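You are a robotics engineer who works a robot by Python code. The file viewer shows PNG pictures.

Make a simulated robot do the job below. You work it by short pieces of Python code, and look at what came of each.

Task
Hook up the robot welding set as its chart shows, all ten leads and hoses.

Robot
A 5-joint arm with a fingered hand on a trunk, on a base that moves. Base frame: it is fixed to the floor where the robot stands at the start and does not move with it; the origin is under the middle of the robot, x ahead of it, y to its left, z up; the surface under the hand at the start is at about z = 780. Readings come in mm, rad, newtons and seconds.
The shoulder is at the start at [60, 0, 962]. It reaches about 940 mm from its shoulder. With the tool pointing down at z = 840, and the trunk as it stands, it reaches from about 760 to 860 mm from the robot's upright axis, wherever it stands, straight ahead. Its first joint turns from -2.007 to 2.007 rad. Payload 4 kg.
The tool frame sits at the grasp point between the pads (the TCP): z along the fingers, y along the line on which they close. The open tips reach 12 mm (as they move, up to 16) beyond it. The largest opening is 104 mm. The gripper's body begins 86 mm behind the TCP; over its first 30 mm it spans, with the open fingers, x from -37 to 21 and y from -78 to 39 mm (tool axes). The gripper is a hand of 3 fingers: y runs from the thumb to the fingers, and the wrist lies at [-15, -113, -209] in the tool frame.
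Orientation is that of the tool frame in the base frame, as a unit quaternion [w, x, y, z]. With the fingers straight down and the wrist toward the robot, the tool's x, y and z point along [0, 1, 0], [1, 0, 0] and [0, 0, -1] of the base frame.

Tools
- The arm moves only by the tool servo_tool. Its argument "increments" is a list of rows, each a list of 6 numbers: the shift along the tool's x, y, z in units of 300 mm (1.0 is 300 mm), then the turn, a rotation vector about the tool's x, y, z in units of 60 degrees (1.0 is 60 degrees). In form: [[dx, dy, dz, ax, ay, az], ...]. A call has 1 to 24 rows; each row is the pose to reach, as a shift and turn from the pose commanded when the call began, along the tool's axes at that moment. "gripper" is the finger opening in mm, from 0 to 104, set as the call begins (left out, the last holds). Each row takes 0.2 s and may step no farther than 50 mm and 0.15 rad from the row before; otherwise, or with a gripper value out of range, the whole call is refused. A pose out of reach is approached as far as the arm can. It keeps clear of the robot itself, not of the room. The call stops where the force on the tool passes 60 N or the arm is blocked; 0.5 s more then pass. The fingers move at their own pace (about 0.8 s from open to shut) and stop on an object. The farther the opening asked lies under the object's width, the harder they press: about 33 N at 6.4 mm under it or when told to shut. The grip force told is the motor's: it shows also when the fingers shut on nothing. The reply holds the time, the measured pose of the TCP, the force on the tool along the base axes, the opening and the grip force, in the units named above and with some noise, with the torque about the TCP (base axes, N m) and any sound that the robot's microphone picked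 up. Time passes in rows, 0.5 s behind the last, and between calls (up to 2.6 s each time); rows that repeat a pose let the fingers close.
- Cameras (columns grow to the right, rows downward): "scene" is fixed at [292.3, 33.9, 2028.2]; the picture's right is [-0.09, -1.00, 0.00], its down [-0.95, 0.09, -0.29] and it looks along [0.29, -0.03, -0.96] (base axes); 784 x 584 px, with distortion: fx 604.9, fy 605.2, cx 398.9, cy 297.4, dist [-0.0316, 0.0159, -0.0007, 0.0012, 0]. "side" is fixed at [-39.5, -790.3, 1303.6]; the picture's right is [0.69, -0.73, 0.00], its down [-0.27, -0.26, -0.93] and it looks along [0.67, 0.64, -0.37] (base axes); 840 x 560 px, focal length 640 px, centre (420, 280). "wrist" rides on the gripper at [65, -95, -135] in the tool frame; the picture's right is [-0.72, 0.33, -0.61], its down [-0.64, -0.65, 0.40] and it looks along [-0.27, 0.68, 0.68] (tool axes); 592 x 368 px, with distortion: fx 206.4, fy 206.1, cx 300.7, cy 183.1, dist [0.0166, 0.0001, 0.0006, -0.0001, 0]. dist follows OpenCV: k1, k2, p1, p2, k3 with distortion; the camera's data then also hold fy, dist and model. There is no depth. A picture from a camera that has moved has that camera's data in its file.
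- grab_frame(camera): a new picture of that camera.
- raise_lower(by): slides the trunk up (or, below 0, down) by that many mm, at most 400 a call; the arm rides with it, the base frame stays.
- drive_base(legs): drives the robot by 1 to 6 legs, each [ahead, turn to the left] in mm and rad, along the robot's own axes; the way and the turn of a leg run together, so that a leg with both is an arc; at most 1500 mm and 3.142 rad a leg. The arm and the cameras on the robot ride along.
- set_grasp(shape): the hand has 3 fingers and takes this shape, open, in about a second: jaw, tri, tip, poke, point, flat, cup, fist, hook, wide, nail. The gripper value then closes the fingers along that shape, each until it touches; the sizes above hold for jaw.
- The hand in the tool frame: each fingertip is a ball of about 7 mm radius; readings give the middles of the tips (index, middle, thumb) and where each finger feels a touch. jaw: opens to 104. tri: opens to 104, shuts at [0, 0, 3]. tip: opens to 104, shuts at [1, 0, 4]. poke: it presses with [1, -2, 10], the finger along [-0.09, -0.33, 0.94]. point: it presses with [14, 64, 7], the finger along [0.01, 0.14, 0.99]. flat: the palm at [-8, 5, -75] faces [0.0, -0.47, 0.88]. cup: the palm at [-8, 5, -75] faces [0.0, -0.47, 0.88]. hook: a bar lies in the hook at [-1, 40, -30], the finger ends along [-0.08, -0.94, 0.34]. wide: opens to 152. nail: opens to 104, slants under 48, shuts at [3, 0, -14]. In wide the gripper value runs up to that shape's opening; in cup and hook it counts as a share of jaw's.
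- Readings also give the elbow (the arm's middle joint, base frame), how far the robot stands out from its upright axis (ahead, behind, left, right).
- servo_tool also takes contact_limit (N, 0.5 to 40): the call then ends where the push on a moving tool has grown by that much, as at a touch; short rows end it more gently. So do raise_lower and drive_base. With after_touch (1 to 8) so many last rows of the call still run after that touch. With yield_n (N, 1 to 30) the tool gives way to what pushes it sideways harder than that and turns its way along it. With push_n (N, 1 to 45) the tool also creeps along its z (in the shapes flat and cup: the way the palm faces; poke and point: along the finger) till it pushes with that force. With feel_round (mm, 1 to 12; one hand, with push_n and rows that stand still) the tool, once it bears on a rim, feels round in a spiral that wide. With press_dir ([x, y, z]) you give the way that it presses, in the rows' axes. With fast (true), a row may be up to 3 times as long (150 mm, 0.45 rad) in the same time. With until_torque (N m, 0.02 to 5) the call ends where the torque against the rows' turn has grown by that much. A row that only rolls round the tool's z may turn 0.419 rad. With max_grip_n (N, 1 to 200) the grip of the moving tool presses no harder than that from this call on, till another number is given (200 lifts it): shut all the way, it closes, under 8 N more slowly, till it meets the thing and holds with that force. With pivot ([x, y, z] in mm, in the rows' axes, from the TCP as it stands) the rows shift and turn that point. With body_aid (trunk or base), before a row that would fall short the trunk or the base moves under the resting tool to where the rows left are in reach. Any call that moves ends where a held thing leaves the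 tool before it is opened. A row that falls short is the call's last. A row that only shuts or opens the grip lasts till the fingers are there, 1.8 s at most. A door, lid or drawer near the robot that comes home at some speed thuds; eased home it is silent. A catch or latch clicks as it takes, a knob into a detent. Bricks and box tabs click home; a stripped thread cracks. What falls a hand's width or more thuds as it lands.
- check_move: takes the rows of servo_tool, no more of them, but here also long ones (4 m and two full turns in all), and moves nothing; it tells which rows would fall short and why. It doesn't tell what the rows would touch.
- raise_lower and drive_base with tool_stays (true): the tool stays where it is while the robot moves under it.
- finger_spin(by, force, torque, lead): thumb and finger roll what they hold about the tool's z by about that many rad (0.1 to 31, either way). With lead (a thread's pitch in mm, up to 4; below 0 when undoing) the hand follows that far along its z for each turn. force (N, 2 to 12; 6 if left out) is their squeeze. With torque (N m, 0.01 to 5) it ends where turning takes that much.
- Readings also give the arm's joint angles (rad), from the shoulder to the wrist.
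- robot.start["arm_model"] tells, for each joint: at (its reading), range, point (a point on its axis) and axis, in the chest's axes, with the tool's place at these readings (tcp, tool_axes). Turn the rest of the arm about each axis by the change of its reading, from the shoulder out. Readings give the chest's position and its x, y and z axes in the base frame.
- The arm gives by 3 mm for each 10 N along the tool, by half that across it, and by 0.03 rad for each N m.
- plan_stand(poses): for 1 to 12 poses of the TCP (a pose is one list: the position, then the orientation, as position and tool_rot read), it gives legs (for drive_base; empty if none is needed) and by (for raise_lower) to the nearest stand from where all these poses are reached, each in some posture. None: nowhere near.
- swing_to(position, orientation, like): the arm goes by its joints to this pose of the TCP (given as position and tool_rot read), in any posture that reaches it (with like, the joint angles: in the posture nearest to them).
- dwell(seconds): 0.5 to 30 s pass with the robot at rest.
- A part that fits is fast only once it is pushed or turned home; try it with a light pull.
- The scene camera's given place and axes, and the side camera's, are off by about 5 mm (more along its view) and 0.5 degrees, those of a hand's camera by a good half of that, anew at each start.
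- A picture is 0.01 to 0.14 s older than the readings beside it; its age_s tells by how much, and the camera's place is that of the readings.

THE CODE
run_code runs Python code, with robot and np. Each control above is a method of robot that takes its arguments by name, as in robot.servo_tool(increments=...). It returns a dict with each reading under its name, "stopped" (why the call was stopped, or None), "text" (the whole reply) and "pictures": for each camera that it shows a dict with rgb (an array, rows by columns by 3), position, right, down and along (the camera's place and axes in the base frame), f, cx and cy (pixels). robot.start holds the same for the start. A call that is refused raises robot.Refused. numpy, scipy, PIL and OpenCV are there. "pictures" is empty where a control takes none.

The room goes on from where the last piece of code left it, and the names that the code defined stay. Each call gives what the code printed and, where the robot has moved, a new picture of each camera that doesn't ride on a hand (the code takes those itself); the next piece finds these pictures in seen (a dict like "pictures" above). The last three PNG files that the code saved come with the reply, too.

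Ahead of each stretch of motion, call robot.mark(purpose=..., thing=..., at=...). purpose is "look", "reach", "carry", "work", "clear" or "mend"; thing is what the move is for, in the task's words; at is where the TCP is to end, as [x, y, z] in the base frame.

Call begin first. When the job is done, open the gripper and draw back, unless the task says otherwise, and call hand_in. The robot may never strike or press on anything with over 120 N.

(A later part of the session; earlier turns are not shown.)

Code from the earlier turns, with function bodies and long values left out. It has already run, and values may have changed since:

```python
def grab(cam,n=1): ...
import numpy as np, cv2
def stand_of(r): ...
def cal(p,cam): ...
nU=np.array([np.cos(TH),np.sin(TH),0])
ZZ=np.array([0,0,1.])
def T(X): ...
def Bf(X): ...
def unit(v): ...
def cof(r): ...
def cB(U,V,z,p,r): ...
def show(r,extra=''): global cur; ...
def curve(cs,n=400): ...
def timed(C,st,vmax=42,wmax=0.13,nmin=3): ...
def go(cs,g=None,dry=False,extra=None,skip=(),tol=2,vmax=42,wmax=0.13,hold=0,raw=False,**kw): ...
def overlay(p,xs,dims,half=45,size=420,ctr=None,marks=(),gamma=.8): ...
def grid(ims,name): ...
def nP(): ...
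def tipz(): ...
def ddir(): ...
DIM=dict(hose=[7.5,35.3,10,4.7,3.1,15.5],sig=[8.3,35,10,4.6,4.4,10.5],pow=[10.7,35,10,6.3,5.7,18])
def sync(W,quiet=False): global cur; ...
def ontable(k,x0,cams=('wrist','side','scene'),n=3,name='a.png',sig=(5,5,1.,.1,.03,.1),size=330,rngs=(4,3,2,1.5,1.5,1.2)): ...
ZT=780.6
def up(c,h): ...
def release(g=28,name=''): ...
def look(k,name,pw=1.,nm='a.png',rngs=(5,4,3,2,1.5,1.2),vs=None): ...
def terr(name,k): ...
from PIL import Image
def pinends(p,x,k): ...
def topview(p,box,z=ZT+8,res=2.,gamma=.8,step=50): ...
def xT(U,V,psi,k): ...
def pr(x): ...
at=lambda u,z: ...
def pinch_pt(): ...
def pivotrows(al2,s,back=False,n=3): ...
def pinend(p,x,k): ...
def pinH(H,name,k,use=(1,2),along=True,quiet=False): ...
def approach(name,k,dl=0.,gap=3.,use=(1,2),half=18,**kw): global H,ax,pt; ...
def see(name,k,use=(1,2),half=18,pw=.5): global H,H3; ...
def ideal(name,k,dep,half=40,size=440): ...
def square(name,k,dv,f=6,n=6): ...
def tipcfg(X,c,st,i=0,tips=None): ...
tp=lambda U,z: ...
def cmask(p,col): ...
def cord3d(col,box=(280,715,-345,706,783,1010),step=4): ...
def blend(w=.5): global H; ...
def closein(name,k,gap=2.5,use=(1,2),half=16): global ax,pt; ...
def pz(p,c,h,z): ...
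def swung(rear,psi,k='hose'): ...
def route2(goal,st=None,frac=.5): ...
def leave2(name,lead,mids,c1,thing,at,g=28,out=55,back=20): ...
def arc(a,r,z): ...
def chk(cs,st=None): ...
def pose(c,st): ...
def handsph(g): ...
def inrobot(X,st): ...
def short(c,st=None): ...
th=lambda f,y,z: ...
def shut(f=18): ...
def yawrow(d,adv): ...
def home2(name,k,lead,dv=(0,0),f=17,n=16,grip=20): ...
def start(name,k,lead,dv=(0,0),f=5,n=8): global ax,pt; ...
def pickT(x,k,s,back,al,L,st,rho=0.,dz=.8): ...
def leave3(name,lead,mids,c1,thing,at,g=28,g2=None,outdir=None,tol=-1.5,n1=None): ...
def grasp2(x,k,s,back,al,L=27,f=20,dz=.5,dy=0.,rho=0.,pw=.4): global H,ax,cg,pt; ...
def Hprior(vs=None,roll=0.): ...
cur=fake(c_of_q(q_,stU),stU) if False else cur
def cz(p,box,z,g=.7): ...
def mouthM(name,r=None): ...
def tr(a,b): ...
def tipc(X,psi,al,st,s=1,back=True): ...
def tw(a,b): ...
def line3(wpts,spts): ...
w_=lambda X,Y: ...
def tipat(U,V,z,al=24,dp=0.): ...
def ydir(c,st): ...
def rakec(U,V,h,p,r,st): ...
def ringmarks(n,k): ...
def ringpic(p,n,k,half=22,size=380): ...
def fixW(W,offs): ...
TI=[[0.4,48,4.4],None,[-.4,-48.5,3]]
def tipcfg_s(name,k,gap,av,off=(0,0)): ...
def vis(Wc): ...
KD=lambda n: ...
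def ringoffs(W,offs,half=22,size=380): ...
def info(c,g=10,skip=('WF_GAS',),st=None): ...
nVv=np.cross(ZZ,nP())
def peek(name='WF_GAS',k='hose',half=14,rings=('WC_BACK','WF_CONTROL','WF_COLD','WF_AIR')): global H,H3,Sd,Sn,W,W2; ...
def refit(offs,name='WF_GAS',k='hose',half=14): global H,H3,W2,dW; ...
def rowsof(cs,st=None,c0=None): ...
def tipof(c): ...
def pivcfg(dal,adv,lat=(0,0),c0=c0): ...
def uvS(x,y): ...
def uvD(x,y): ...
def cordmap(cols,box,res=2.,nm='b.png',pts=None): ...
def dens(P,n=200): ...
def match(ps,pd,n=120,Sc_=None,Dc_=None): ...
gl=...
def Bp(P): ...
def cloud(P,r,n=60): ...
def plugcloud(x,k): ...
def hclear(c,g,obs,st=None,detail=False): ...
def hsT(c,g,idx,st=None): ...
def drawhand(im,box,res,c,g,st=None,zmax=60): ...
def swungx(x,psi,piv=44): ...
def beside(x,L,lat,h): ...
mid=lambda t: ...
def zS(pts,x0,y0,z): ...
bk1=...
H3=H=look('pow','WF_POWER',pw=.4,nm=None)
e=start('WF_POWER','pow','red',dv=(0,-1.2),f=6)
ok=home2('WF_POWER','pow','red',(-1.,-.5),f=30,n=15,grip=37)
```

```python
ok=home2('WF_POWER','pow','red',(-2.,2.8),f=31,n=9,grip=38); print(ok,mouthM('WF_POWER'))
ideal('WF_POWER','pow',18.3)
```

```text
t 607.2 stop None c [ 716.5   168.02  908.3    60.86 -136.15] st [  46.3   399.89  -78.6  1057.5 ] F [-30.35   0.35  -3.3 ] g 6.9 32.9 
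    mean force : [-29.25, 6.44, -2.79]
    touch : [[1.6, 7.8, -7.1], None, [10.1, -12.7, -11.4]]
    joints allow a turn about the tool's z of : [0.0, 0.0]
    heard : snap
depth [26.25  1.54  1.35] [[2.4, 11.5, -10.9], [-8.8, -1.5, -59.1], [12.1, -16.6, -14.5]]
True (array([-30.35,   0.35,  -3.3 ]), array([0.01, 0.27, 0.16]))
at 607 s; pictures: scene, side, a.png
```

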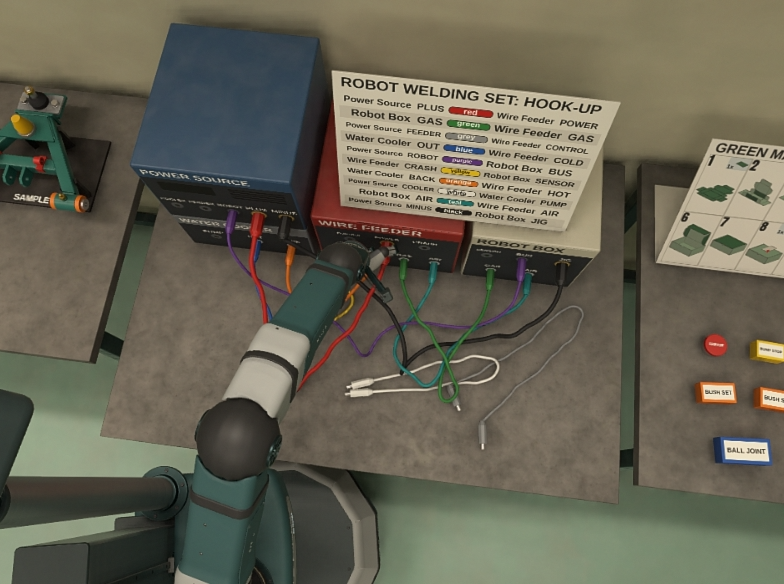

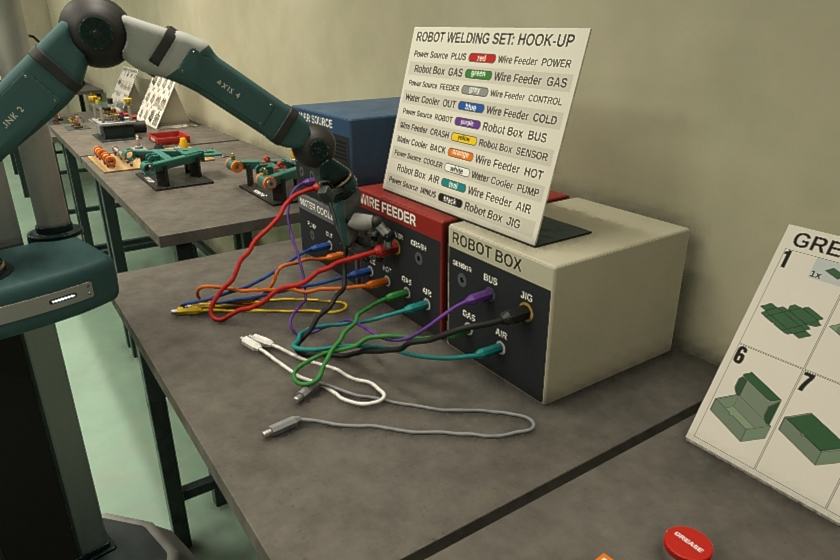

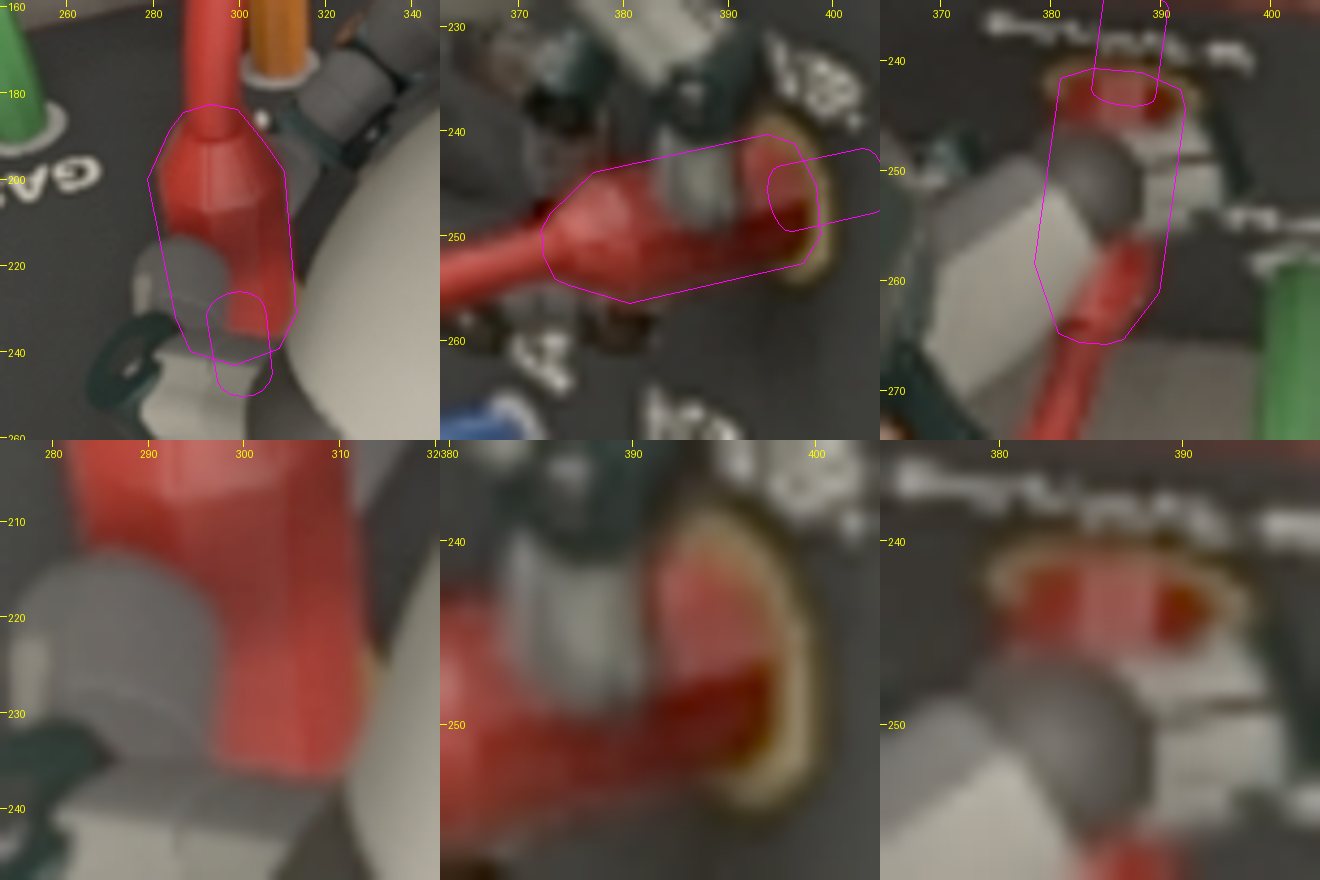

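```python
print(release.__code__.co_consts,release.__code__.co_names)
Sn=grab('scene',8); Sd=grab('side',8); Sc=cal(Sn,'scene'); Dc=cal(Sd,'side')
topview(Sc,(320,720,-300,330),res=2.).save('a.png')
cz(Sd,(220,300,420,450),6,.8).save('b.png')
cz(Sn,(320,310,520,460),6,.8).save('c.png')
```

```text
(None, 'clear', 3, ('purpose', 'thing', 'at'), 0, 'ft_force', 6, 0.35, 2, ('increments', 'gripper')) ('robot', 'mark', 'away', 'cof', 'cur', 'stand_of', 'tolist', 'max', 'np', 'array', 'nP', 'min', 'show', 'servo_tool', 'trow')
at 607 s; pictures: a.png, b.png, c.png
```

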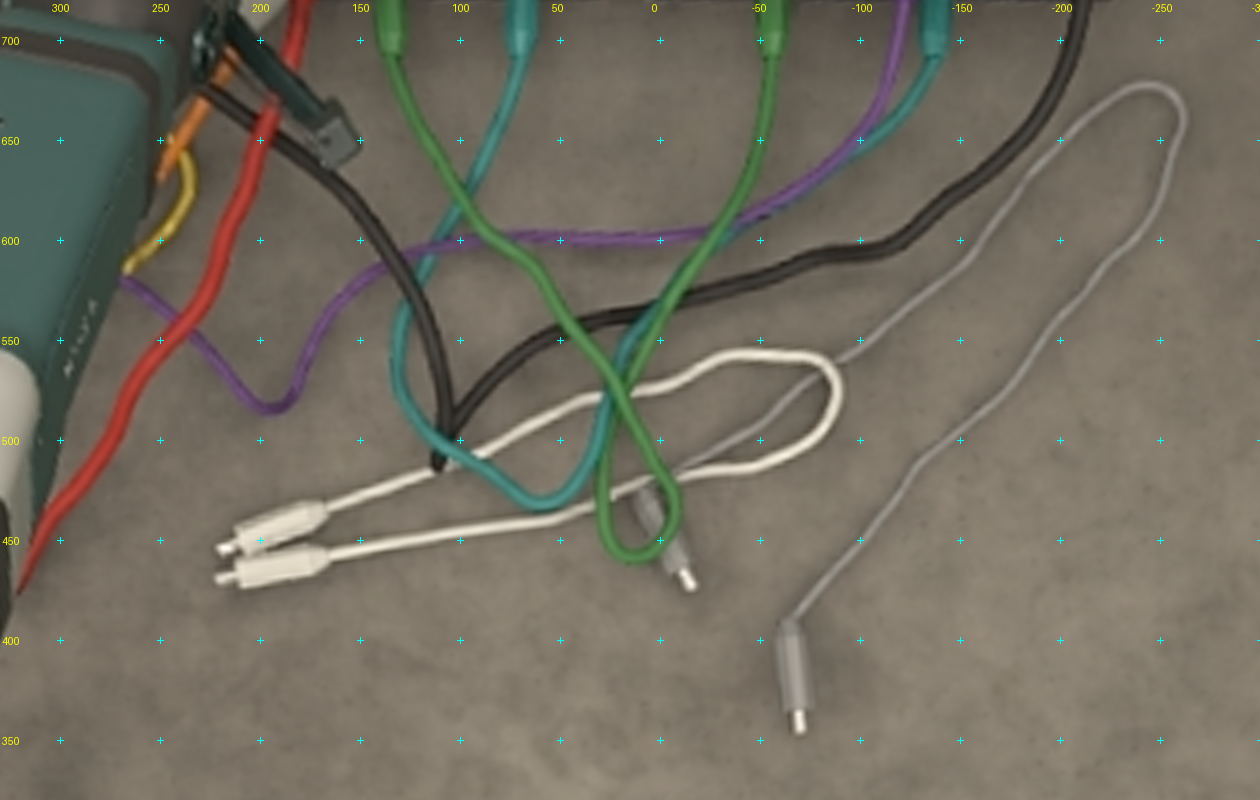

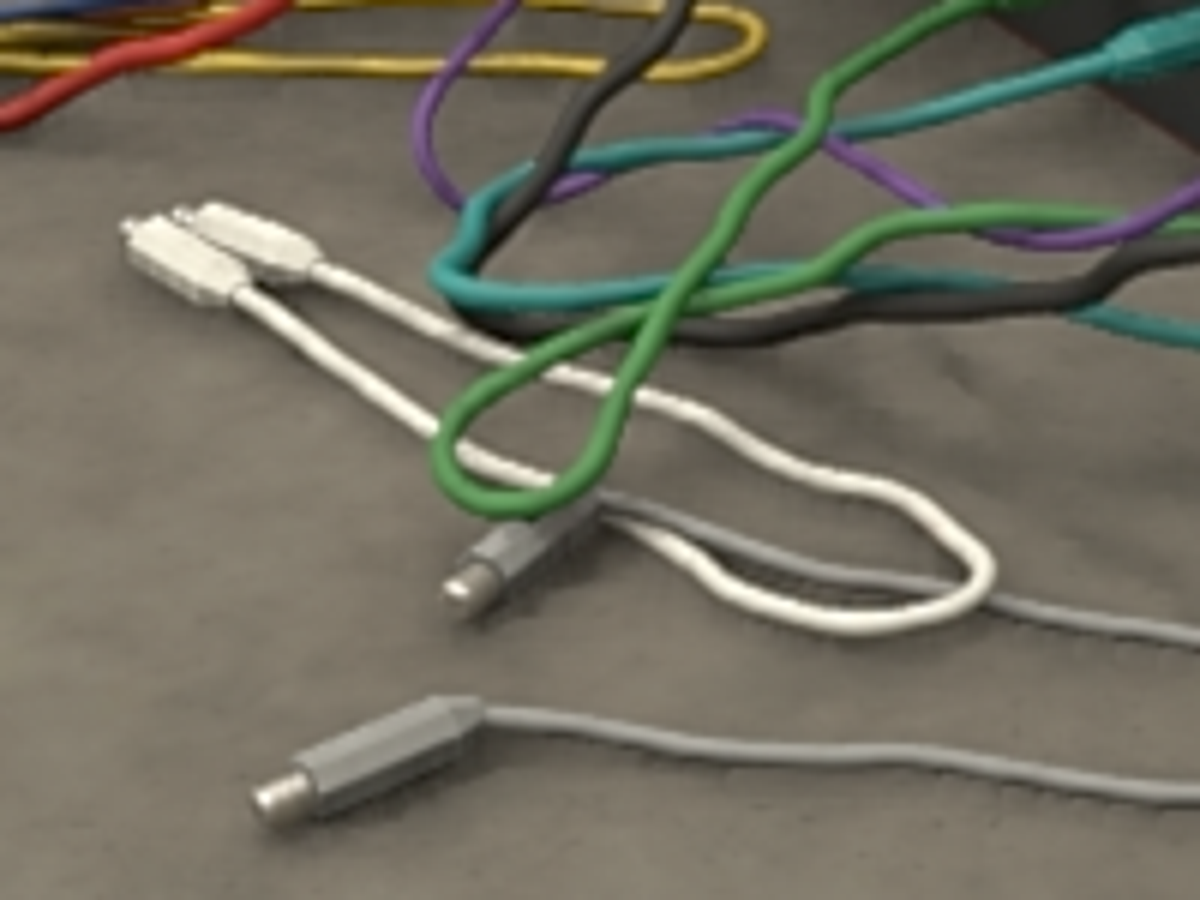

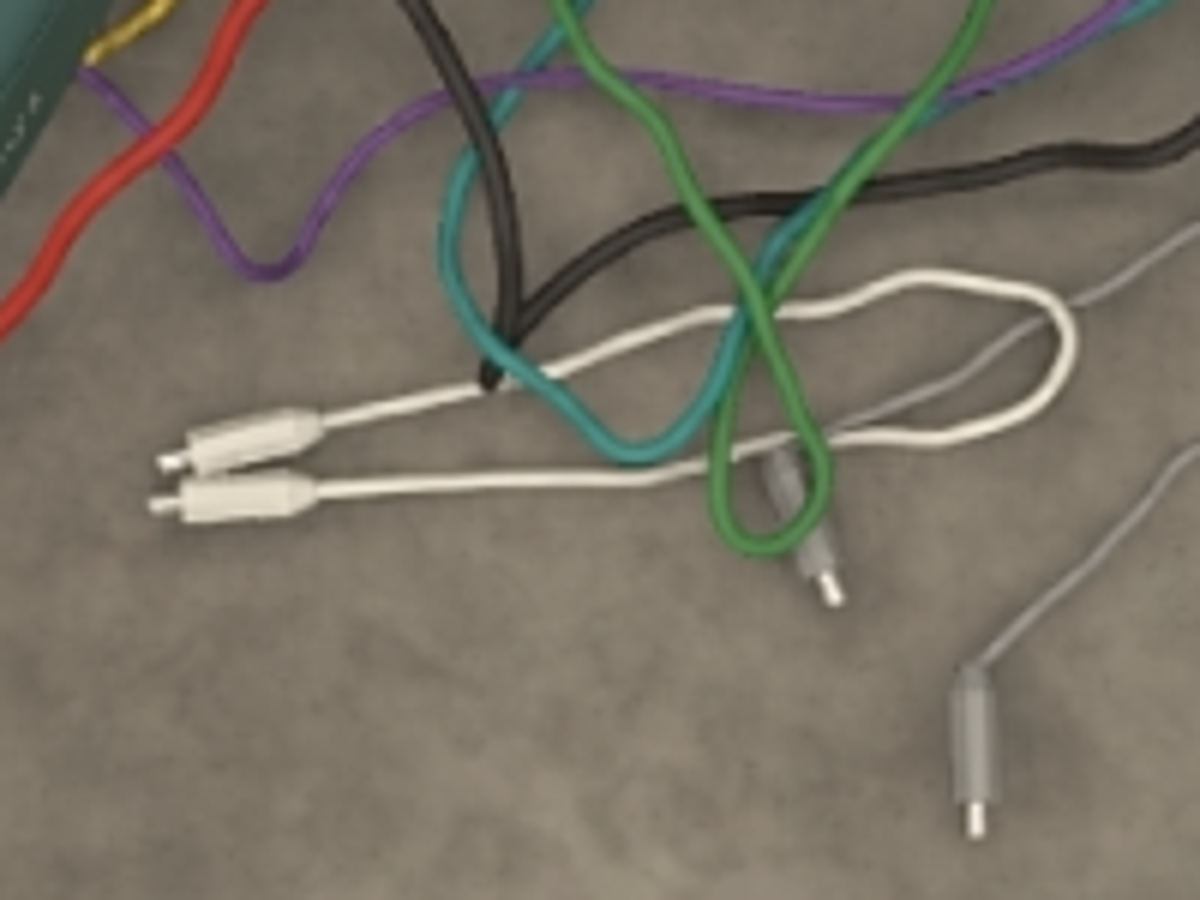

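```python
xw1=ontable('sig',xT(432,211,100,'sig'),cams=('side','scene'),name=None); xw2=ontable('sig',xT(450,209,108,'sig'),cams=('side','scene'),name=None)
grid([[overlay(p,[xw1,xw2],[DIM['sig']]*2,size=500,half=50) for p in (Dc,Sc)]],'a.png')
pu=match(zS([(90,70),(150,135),(200,210),(240,268),(270,276),(305,245),(360,160),(430,100),(500,78)],320,310,6),zS([(510,0),(470,45),(430,95),(422,150),(450,195),(490,208),(560,192),(620,172),(730,125)],220,300,6)); print(pu[::14].round())
Sn2=cz(Sn,(220,200,460,420),4,.7); Sn2.save('b.png'); cz(Sd,(160,170,440,370),4,.7).save('c.png')
```

```text
fit face [434.96 210.97 788.72] az 99.4 el -3.0 roll -5 n [40, 50] med 0.60 sd [0.19 0.3  0.34] [0.54 1.06] 
  fit face [446.9  208.79 789.8 ] az 112.7 el -1.3 roll 5 n [33, 54] med 1.05 sd [0.26 0.32 0.38] [0.64 0.93] 
[[575. 263. 812.   2.]
 [558. 243. 816.   0.]
 [540. 226. 816.   0.]
 [522. 210. 813.   0.]
 [514. 200. 802.   0.]
 [519. 189. 789.   1.]
 [534. 179. 787.   1.]
 [549. 171. 790.   0.]
 [564. 161. 797.   0.]
 [576. 147. 807.   0.]
 [585. 126. 820.   5.]]
at 607 s; pictures: a.png, b.png, c.png
```

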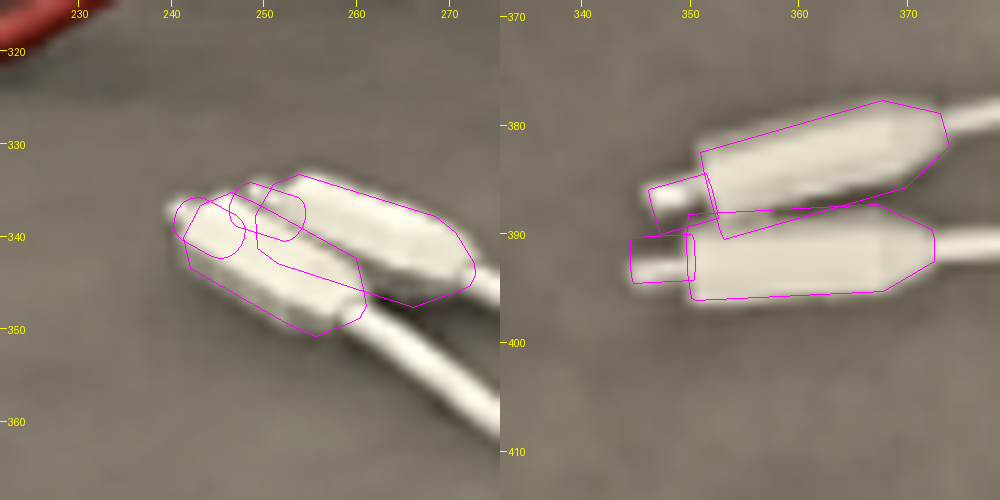

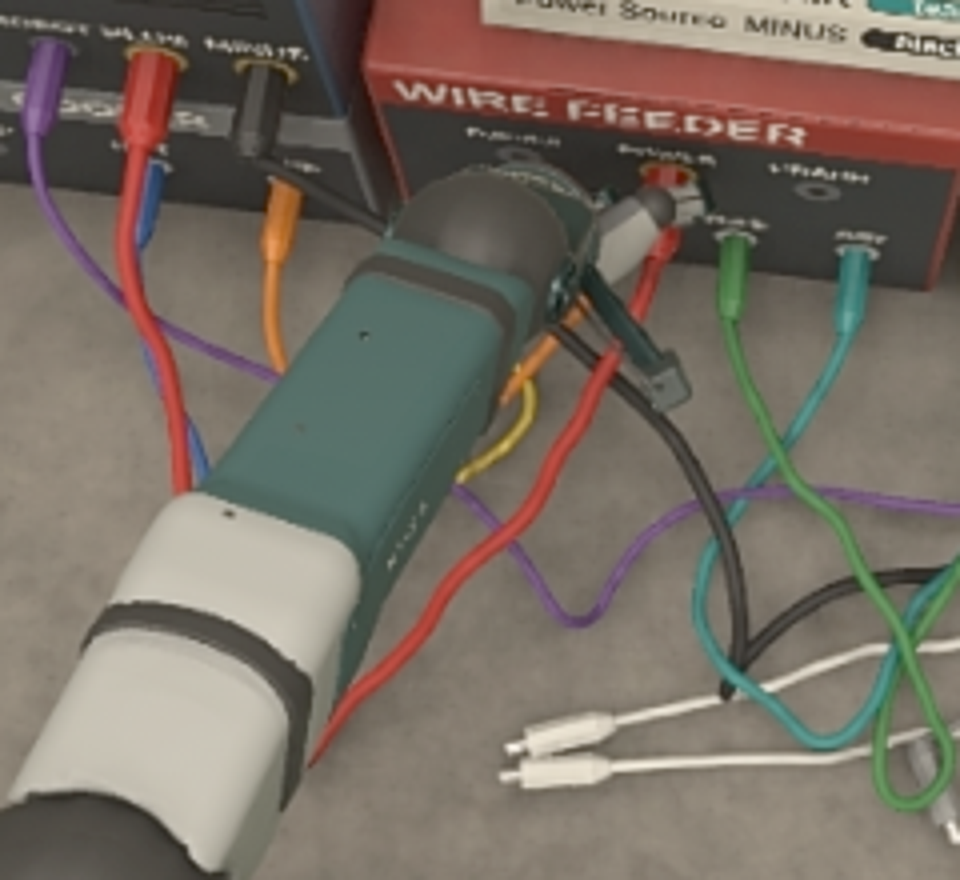

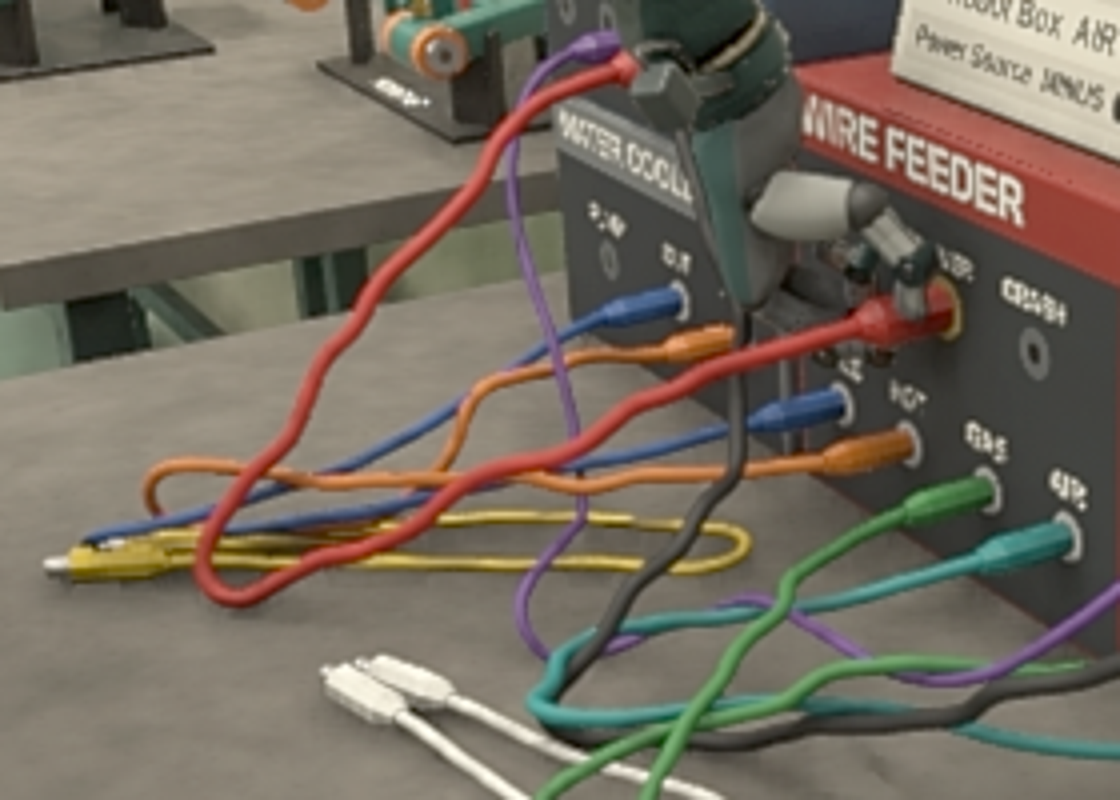

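```python
xw1=xT(434,211,100,'sig'); xw2=xT(449,209,110,'sig')
rd=match(zS([(660,255),(620,355),(560,450),(520,520),(455,580),(410,650),(350,705),(315,760)],220,200,4),zS([(850,328),(735,362),(620,415),(560,455),(470,480),(410,530),(310,565),(240,598)],160,170,4)); print(rd[::14].round())
tl=match(zS([(540,20),(500,110),(460,170),(447,240),(455,300),(500,355),(560,400),(610,450),(650,456),(700,420),(740,330),(775,245),(850,165)],320,310,6),zS([(830,130),(700,150),(560,165),(490,195),(465,235),(442,268),(450,285),(480,295),(530,297),(600,295),(700,283),(770,273),(930,280)],220,300,6)); print(tl[::14].round())
OB={'pur':cloud(pu,2.6),'red':cloud(rd,5),'blk':np.r_[cloud(np.r_[bk1[40:,:3],[[488,108,805],[495,107,790],[520,98,792],[550,65,798],[559,40,803],[572,-37,837]]],5,120)],'teal':cloud(tl,4,100),'grn':cloud(np.r_[[[455,28,812],[442,15,803]],gl[:-10,:3],[[590,80,835],[676,135,836]]],4,100)}
st=stand_of(cur)
for al in (30,36,42):
    cg,e,p_,a_,hp=pickT(xw2,'sig',-1,True,al,28,st); print(al,'mis %.0f'%np.degrees(e),info(cg,28,()),hclear(cg,28,OB))
cg=pickT(xw2,'sig',-1,True,36,28,st)[0]
print(TI); T56=[[2,35,4],[-9,-4,-48],[1,-35,3]]
print(handsph(56)[:3],handsph(48)[:3],handsph(64)[:3])
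```

```text
[[678. 168. 918.   7.]
 [644. 177. 911.   1.]
 [612. 190. 902.   1.]
 [585. 205. 888.   1.]
 [555. 220. 870.   1.]
 [528. 243. 855.   0.]
 [501. 264. 835.   1.]
 [475. 283. 817.   0.]
 [447. 307. 802.   1.]]
[[611. 108. 819.   7.]
 [577. 119. 817.   1.]
 [549. 130. 817.   1.]
 [514. 127. 820.   0.]
 [487. 102. 824.   0.]
 [466.  72. 829.   1.]
 [471.  43. 834.   0.]
 [498.  32. 832.   1.]
 [526.  23. 831.   1.]
 [550.  11. 829.   1.]]
30 mis -9 (array([456.6, 191.3, 777.7, 136.2, 136.2]), 're 578 m 0.47', [('tips', 1.8), ('table', 2.5), ('WF_POWER', 47.2)]) {'pur': (0.5, 17), 'red': (38.8, 40), 'blk': (8.9, 40), 'teal': (25.0, 21), 'grn': (15.0, 44)}
36 mis -5 (array([455.7, 192.3, 778.6, 139.8, 129.6]), 're 590 m 0.39', [('tips', 1.8), ('table', 2.4), ('WF_POWER', 41.1)]) {'pur': (-0.9, 17), 'red': (39.3, 40), 'blk': (-1.0, 40), 'teal': (20.0, 37), 'grn': (3.0, 44)}
42 mis -2 (array([454.9, 193.1, 779.8, 143.6, 123.8]), 're 604 m 0.31', [('tips', 1.8), ('table', 2.3), ('WF_AIR', 33.4)]) {'pur': (-2.0, 17), 'red': (37.4, 43), 'blk': (-11.6, 40), 'teal': (11.4, 37), 'grn': (-9.5, 44)}
[[0.4, 48, 4.4], None, [-0.4, -48.5, 3]]
[[  1.    35.    -8.55   7.  ]
 [ -7.8   -4.8  -45.     7.  ]
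 [  0.   -35.    -9.27   7.  ]] [[  1.    31.   -13.84   7.  ]
 [ -7.8   -4.8  -45.     7.  ]
 [  0.   -31.   -14.43   7.  ]] [[  1.    39.    -3.27   7.  ]
 [ -7.8   -4.8  -45.     7.  ]
 [  0.   -39.    -4.1    7.  ]]
at 607 s; pictures: none, as the robot has not moved
```

```python
cg=pickT(xw2,'sig',-1,True,34,28,st)[0]
T80_=[[0.4,48,4.4],[-8,-5,-45],[-0.4,-48.5,3]]
Xg=Bf([449.8,179,ZT+10]); cP=tipcfg(Xg,cg,st,2,T80_); print(info(cP,80,()),hclear(cP,80,OB))
c1=up(cP,32)
mids=[cB(610,195,985,66,-112),cB(500,200,960,82,-30),cB(430,185,920,108,60),cP+np.r_[Bf([0,0,80]),-.14,-.3]]
c0=cof(cur); od=ZZ*.8-nP()*.55
C=timed(curve([c0,c0+np.r_[od*25,0,0],c0+np.r_[od*58,0,0]]+mids+[c1]),st,42,.148); print(len(C))
print([min((v[0],k) for k,v in hclear(c,34 if i<10 else 80,OB).items()) for i,c in enumerate(C)])
```

```text
(array([402. , 170.5, 792.9, 138.5, 131.7]), 're 543 m 0.51', [('tips', 1.4), ('table', 7.6), ('WF_POWER', 114.6)]) {'pur': (53.2, 10), 'red': (94.1, 10), 'blk': (43.1, 38), 'teal': (31.6, 38), 'grn': (22.5, 39)}
39
[(-1.5, 'blk'), (5.4, 'blk'), (9.5, 'blk'), (19.1, 'blk'), (30.4, 'blk'), (39.0, 'blk'), (45.6, 'blk'), (50.7, 'blk'), (54.6, 'blk'), (57.8, 'blk'), (46.8, 'red'), (45.9, 'red'), (45.1, 'red'), (44.4, 'red'), (44.5, 'red'), (45.8, 'red'), (48.2, 'red'), (50.9, 'red'), (55.1, 'red'), (60.5, 'red'), (66.9, 'red'), (73.1, 'blk'), (73.9, 'blk'), (73.3, 'blk'), (74.6, 'blk'), (77.6, 'blk'), (79.3, 'teal'), (81.8, 'teal'), (85.9, 'teal'), (88.6, 'teal'), (91.1, 'teal'), (94.4, 'teal'), (93.5, 'red'), (89.1, 'red'), (86.1, 'red'), (78.8, 'teal'), (67.7, 'teal'), (58.3, 'grn'), (52.3, 'grn')]
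at 607 s; pictures: none, as the robot has not moved
```

```python
robot.mark(purpose='clear',thing='red plug in Wire Feeder POWER',at=(np.array(cur['position'])+od*58).tolist())
d=-nP()*10+nVv*1-ZZ*1.5
show(robot.servo_tool(increments=[yawrow(d*.55,0),yawrow(d,0)],max_grip_n=18))
leave3('WF_POWER','red',mids,c1,'white lead, its two plugs',cP,g=34,g2=80,outdir=od)
print(cur['fingertips'])
W=grab('wrist',5); sync(W); Wc=cal(W,'wrist')
grid([[overlay(p,[xw1,xw2],[DIM['sig']]*2,size=520,half=55) for p in (Wc,cal(grab('side',4),'side'))]],'a.png')
```

```text
t 608.0 stop None c [ 715.92  168.31  908.1    60.26 -136.11] st [  48.43  399.53  -78.48 1056.2 ] F [-8.42 -2.72  1.1 ] g 6.5 18.8 
    touch : [[2.7, 6.6, -7.7], None, [10.5, -12.9, -11.9]]
    joints allow a turn about the tool's z of : [0.0, 0.0]
t 608.9 stop None c [ 715.29  168.89  908.6    60.08 -136.11] st [  48.33  399.51  -78.48 1056.5 ] F [-0.43  1.03 -0.3 ] g 39.2 0.1 
    joints allow a turn about the tool's z of : [0.0, 0.0]
rows 17 clear [('WF', 15.1), ('WF_HOT', 41.3), ('chart', 54.0), ('WF_COLD', 67.3)] margin 0.63
t 612.7 stop None c [493.77 195.14 953.1   85.61 -20.24] st [  48.25  399.39  -78.48 1056.5 ] F [-0.24 -0.77  0.3 ] g 34.5 0.1 
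    joints allow a turn about the tool's z of : [0.0, 0.0]
   err [-2.38 -1.76 -1.68  0.2   0.06]
rows 22 clear [('tips', 33.4), ('table', 39.6), ('WF_POWER', 111.6), ('WF_AIR', 129.8)] margin 0.46
t 617.6 stop None c [406.15 169.71 824.1  138.3  131.04] st [  48.33  399.51  -78.48 1056.5 ] F [-0.54 -0.32  0.  ] g 78.2 0.1 
    joints allow a turn about the tool's z of : [0.0, 0.0]
   err [ 4.13 -0.75 -0.76 -0.24 -0.7 ]
[[0.4, 47.1, 4.2], [-9.0, -3.9, -48.2], [-0.3, -47.0, 3.6]]
  sync [-0.57  0.46 -0.09]
at 618 s; pictures: scene, side, a.png
```

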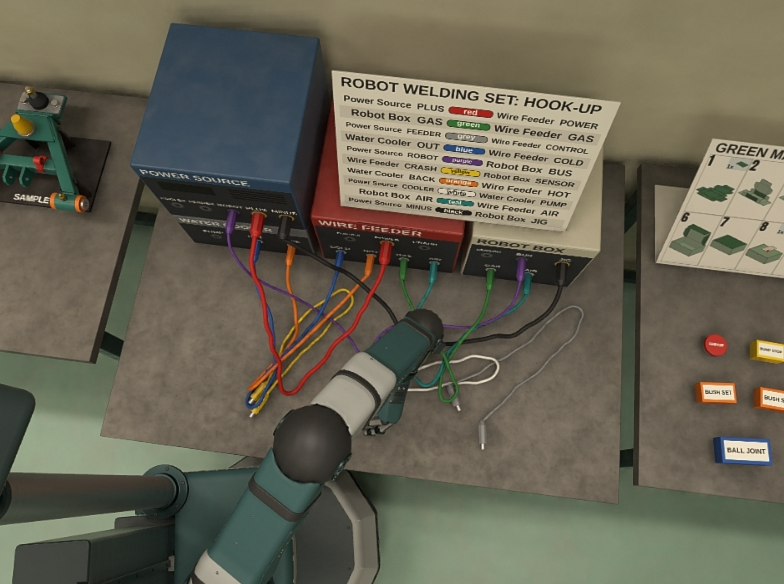

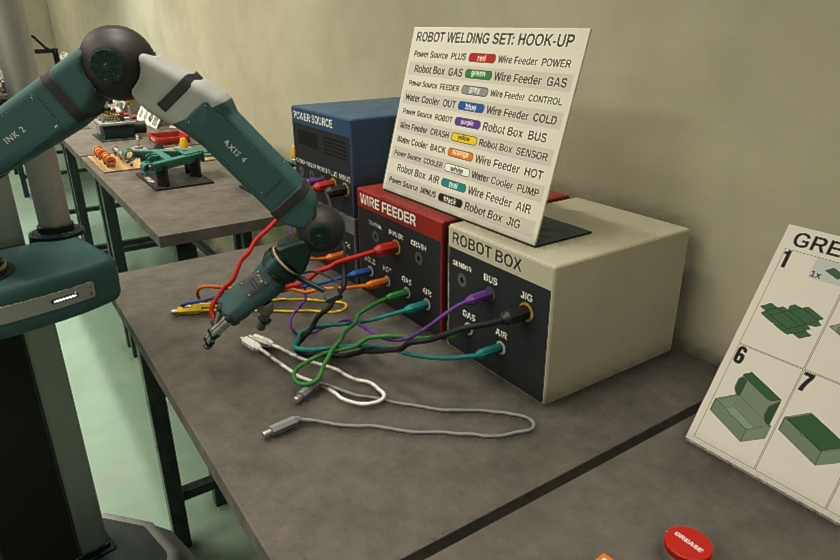

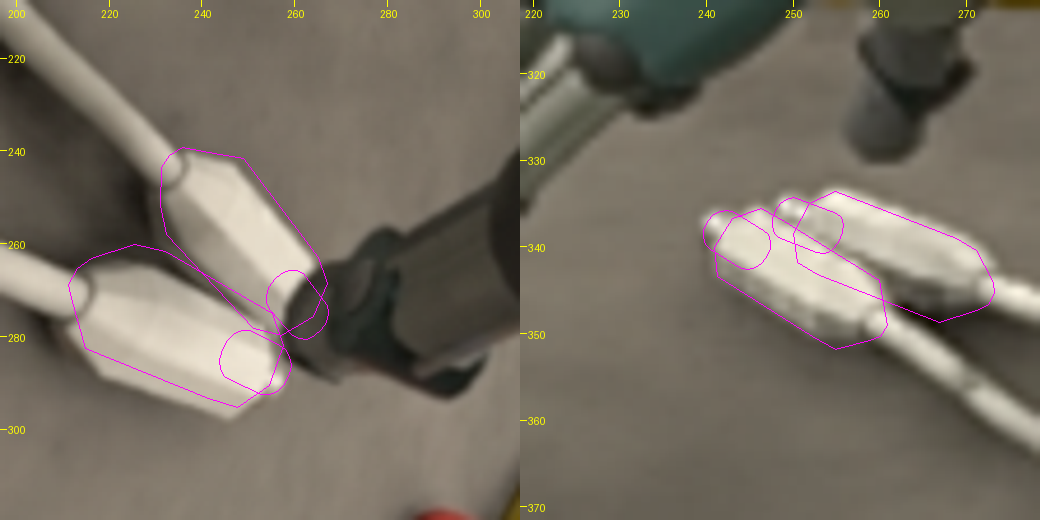

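```python
st=stand_of(cur); cg=pickT(xw2,'sig',-1,True,34,28,st)[0]
cP=tipcfg(Bf([450.4,179,ZT+10]),cg,st,2); c0=cof(cur)
robot.mark(purpose='work',thing='white lead, parting its two plugs',at=(cP[:3]-nU*42).tolist())
go([up(cP,22),up(cP,13),up(cP,9.5)],raw=True); print(tipz())
show(robot.servo_tool(increments=[[0]*6]*5,push_n=2,press_dir=ddir())); print(tipz())
W=grab('wrist',4); sync(W); print(tipz()); cz(W,(200,180,340,320),5,.8).save('a.png')
```

```text
rows 3 clear [('tips', 11.4), ('table', 17.6), ('WF_POWER', 116.7), ('WF_AIR', 118.2)] margin 0.47
t 618.5 stop None c [404.67 168.98 806.   138.72 131.79] st [  48.35  399.41  -78.48 1056.5 ] F [-0.12  0.08  0.7 ] g 78.1 0.0 
    joints allow a turn about the tool's z of : [0.0, 0.0]
   err [ 0.53 -1.4   3.08  0.18  0.05]
[21.84 22.44]
t 619.7 stop None c [403.77 170.32 802.7  138.72 131.84] st [  48.35  399.41  -78.48 1056.5 ] F [-0.12  0.08 -0.4 ] g 78.1 0.0 
    mean force : [-0.09, -0.1, 0.28]
    joints allow a turn about the tool's z of : [0.0, 0.0]
[18.54 19.14]
  sync [ 0.02  1.35 -0.03]
[18.49 19.14]
at 620 s; pictures: scene, side, a.png
```

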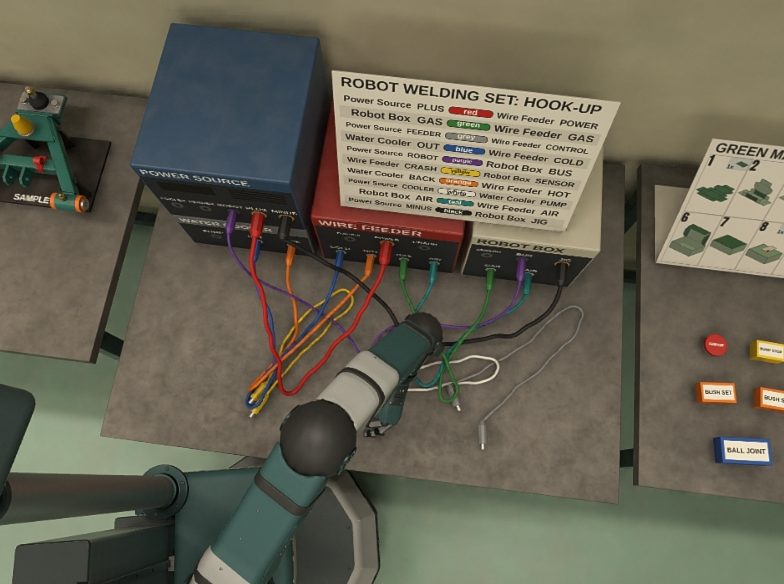

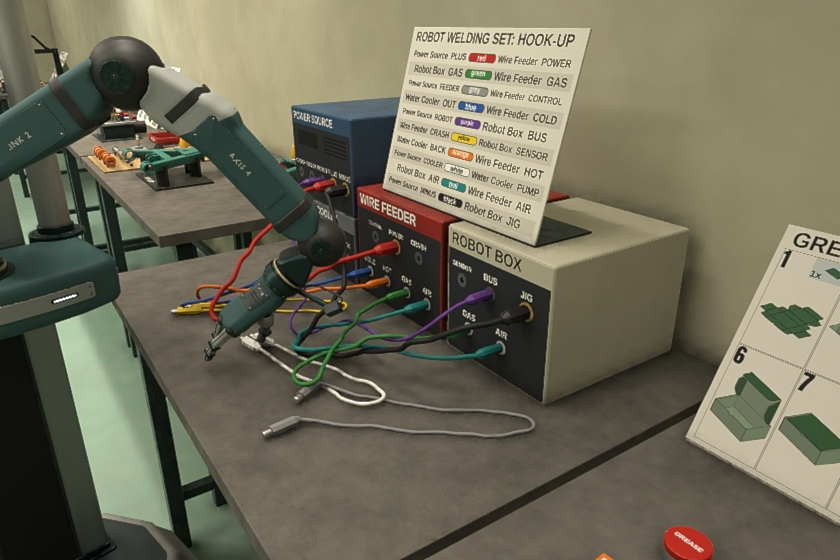

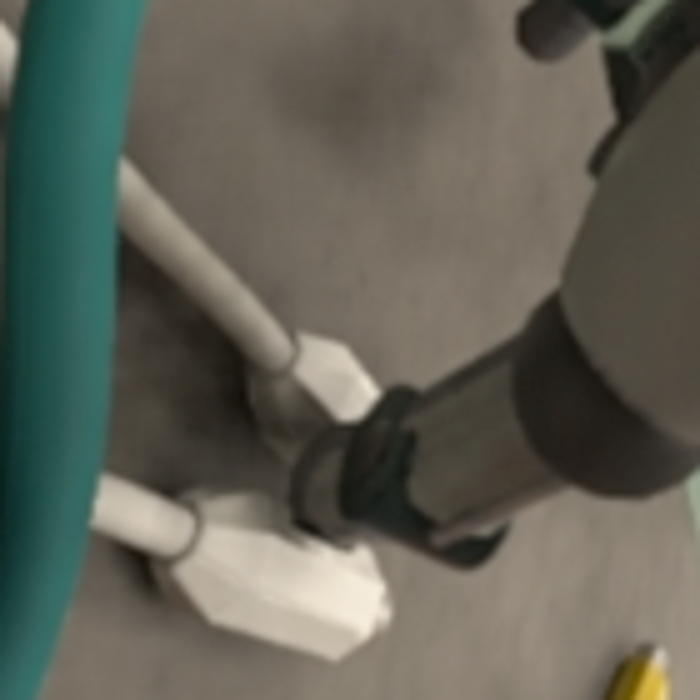

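```python
c0=cof(cur)
r=go([up(c0,-3),up(c0,-6),up(c0,-8.3)],raw=True,contact_limit=5,tol=0); print(tipz())
if cur['stopped'] is None and tipz()[1]<13:
    c0=cof(cur); dsw=-unit(Bf([1,.2,0])); hz=10.5-tipz()[1]
    go([c0+np.r_[dsw*v+ZZ*(hz+w),0,0] for v,w in((3,0),(9,0),(18,0),(28,0),(37,0),(43,0),(42,3),(36,14))],raw=True,tol=0)
    W=grab('wrist',4); sync(W); Image.fromarray(np.asarray(W['rgb'])).resize((1184,736),Image.BICUBIC).save('a.png')
```

```text
rows 3 clear [('tips', 3.1), ('table', 9.2), ('WF_POWER', 112.3), ('WF_AIR', 114.9)] margin 0.50
t 621.0 stop None c [403.7  171.12 794.3  138.68 131.77] st [  48.31  399.6   -78.48 1056.5 ] F [ 0.19  0.55 -0.2 ] g 78.4 0.0 
    joints allow a turn about the tool's z of : [0.0, 0.0]
   err [-0.09 -0.55 -0.07 -0.01 -0.13]
[10.1  10.19]
rows 8 clear [('tips', 3.2), ('table', 9.4), ('WF_POWER', 116.3), ('WF_AIR', 118.9)] margin 0.51
t 623.2 stop None c [368.52 162.05 809.1  138.84 131.89] st [  48.37  399.31  -78.48 1056.5 ] F [-0.5   0.41  0.3 ] g 77.3 0.0 
    joints allow a turn about the tool's z of : [0.0, 0.0]
   err [ 0.12 -2.02  0.49  0.16  0.12]
  sync [ 0.55  3.72 -1.18]
at 623 s; pictures: scene, side, a.png
```

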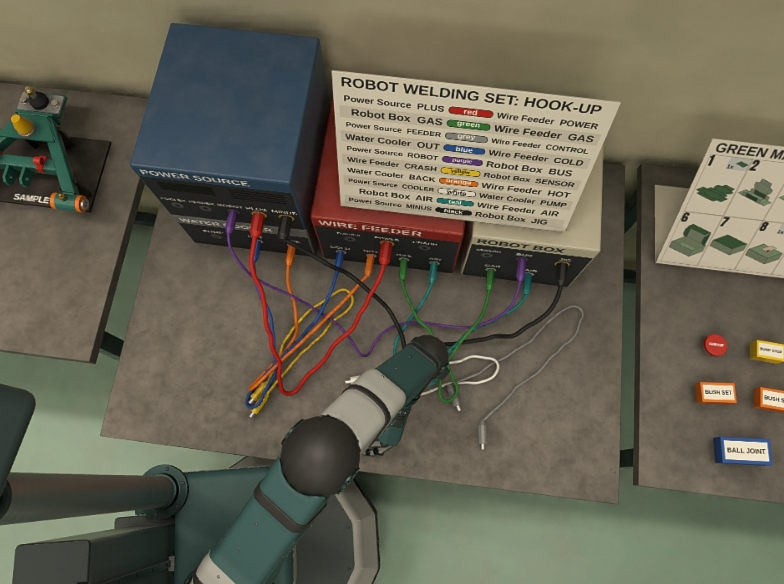

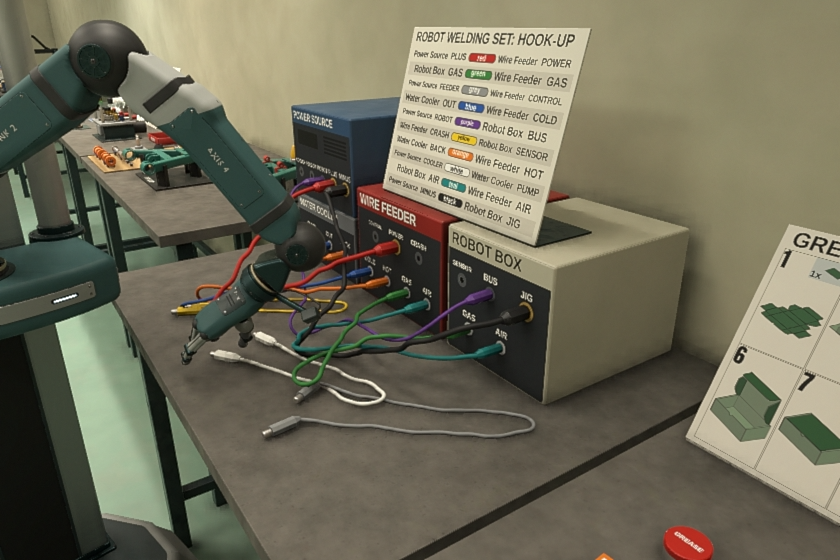

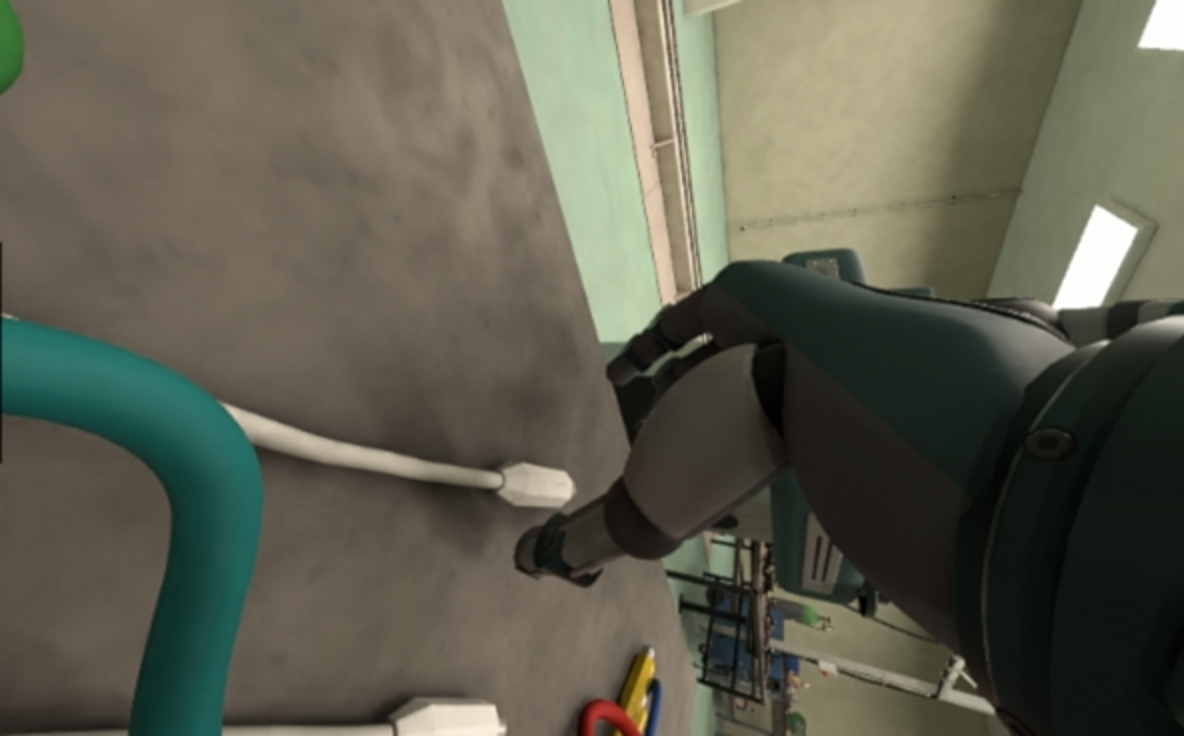

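```python
xw2=ontable('sig',xT(454,211,107,'sig'),cams=('wrist','side'),rngs=(6,4,3,2,1.5,1.2),name='b.png'); st=stand_of(cur)
cg,e,p_,a_,hp=pickT(xw2,'sig',-1,True,34,28,st); print('mis %.0f'%np.degrees(e),info(cg,28,()),hclear(cg,28,OB))
robot.mark(purpose='reach',thing='white lead, first plug',at=cg[:3].tolist())
c0=cof(cur); c1=up(cg,20)
go([c0+(c1-c0)*t+np.r_[0,0,z,0,0] for t,z in((.08,4),(.3,8),(.58,8),(.82,5),(.96,2),(1,0))],raw=True,g=28)
xw2=ontable('sig',xw2,cams=('wrist','side'),size=450); print(T(xw2[:3]),cur['fingertips'])
```

```text
fit face [456.64 206.39 792.98] az 106.0 el -0.8 roll -12 n [8, 50] med 0.47 sd [0.49 0.61 0.36] [0.55 0.39] 
  sync [0. 0. 0.]
mis -2 (array([461.8, 188.8, 781.8, 138.5, 131.7]), 're 590 m 0.40', [('tips', 5.3), ('table', 5.9), ('WF_POWER', 42.8)]) {'pur': (-4.1, 16), 'red': (39.4, 40), 'blk': (1.6, 40), 'teal': (20.3, 21), 'grn': (9.3, 44)}
rows 6 clear [('tips', 25.3), ('table', 25.9), ('WF_POWER', 54.1), ('WF_AIR', 55.2)] margin 0.38
t 624.9 stop None c [461.77 186.95 802.7  138.8  131.9 ] st [  48.35  399.41  -78.48 1056.5 ] F [ 0.32 -0.54  0.4 ] g 28.6 0.1 
    joints allow a turn about the tool's z of : [0.0, 0.0]
   err [-0.05 -1.82  0.92  0.26  0.16]
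  fit face [456.91 196.42 795.84] az 112.0 el 8.5 roll -11 n [25, 31] med 0.73 sd [0.2  0.36 0.16] [0.61 0.53] 
  sync [ 0.15  1.64 -1.64]
[456.91 196.42 795.84] [[1.4, 21.2, -14.1], [-9.7, -4.0, -47.1], [1.9, -22.1, -14.5]]
at 625 s; pictures: scene, side, b.png, a.png
```

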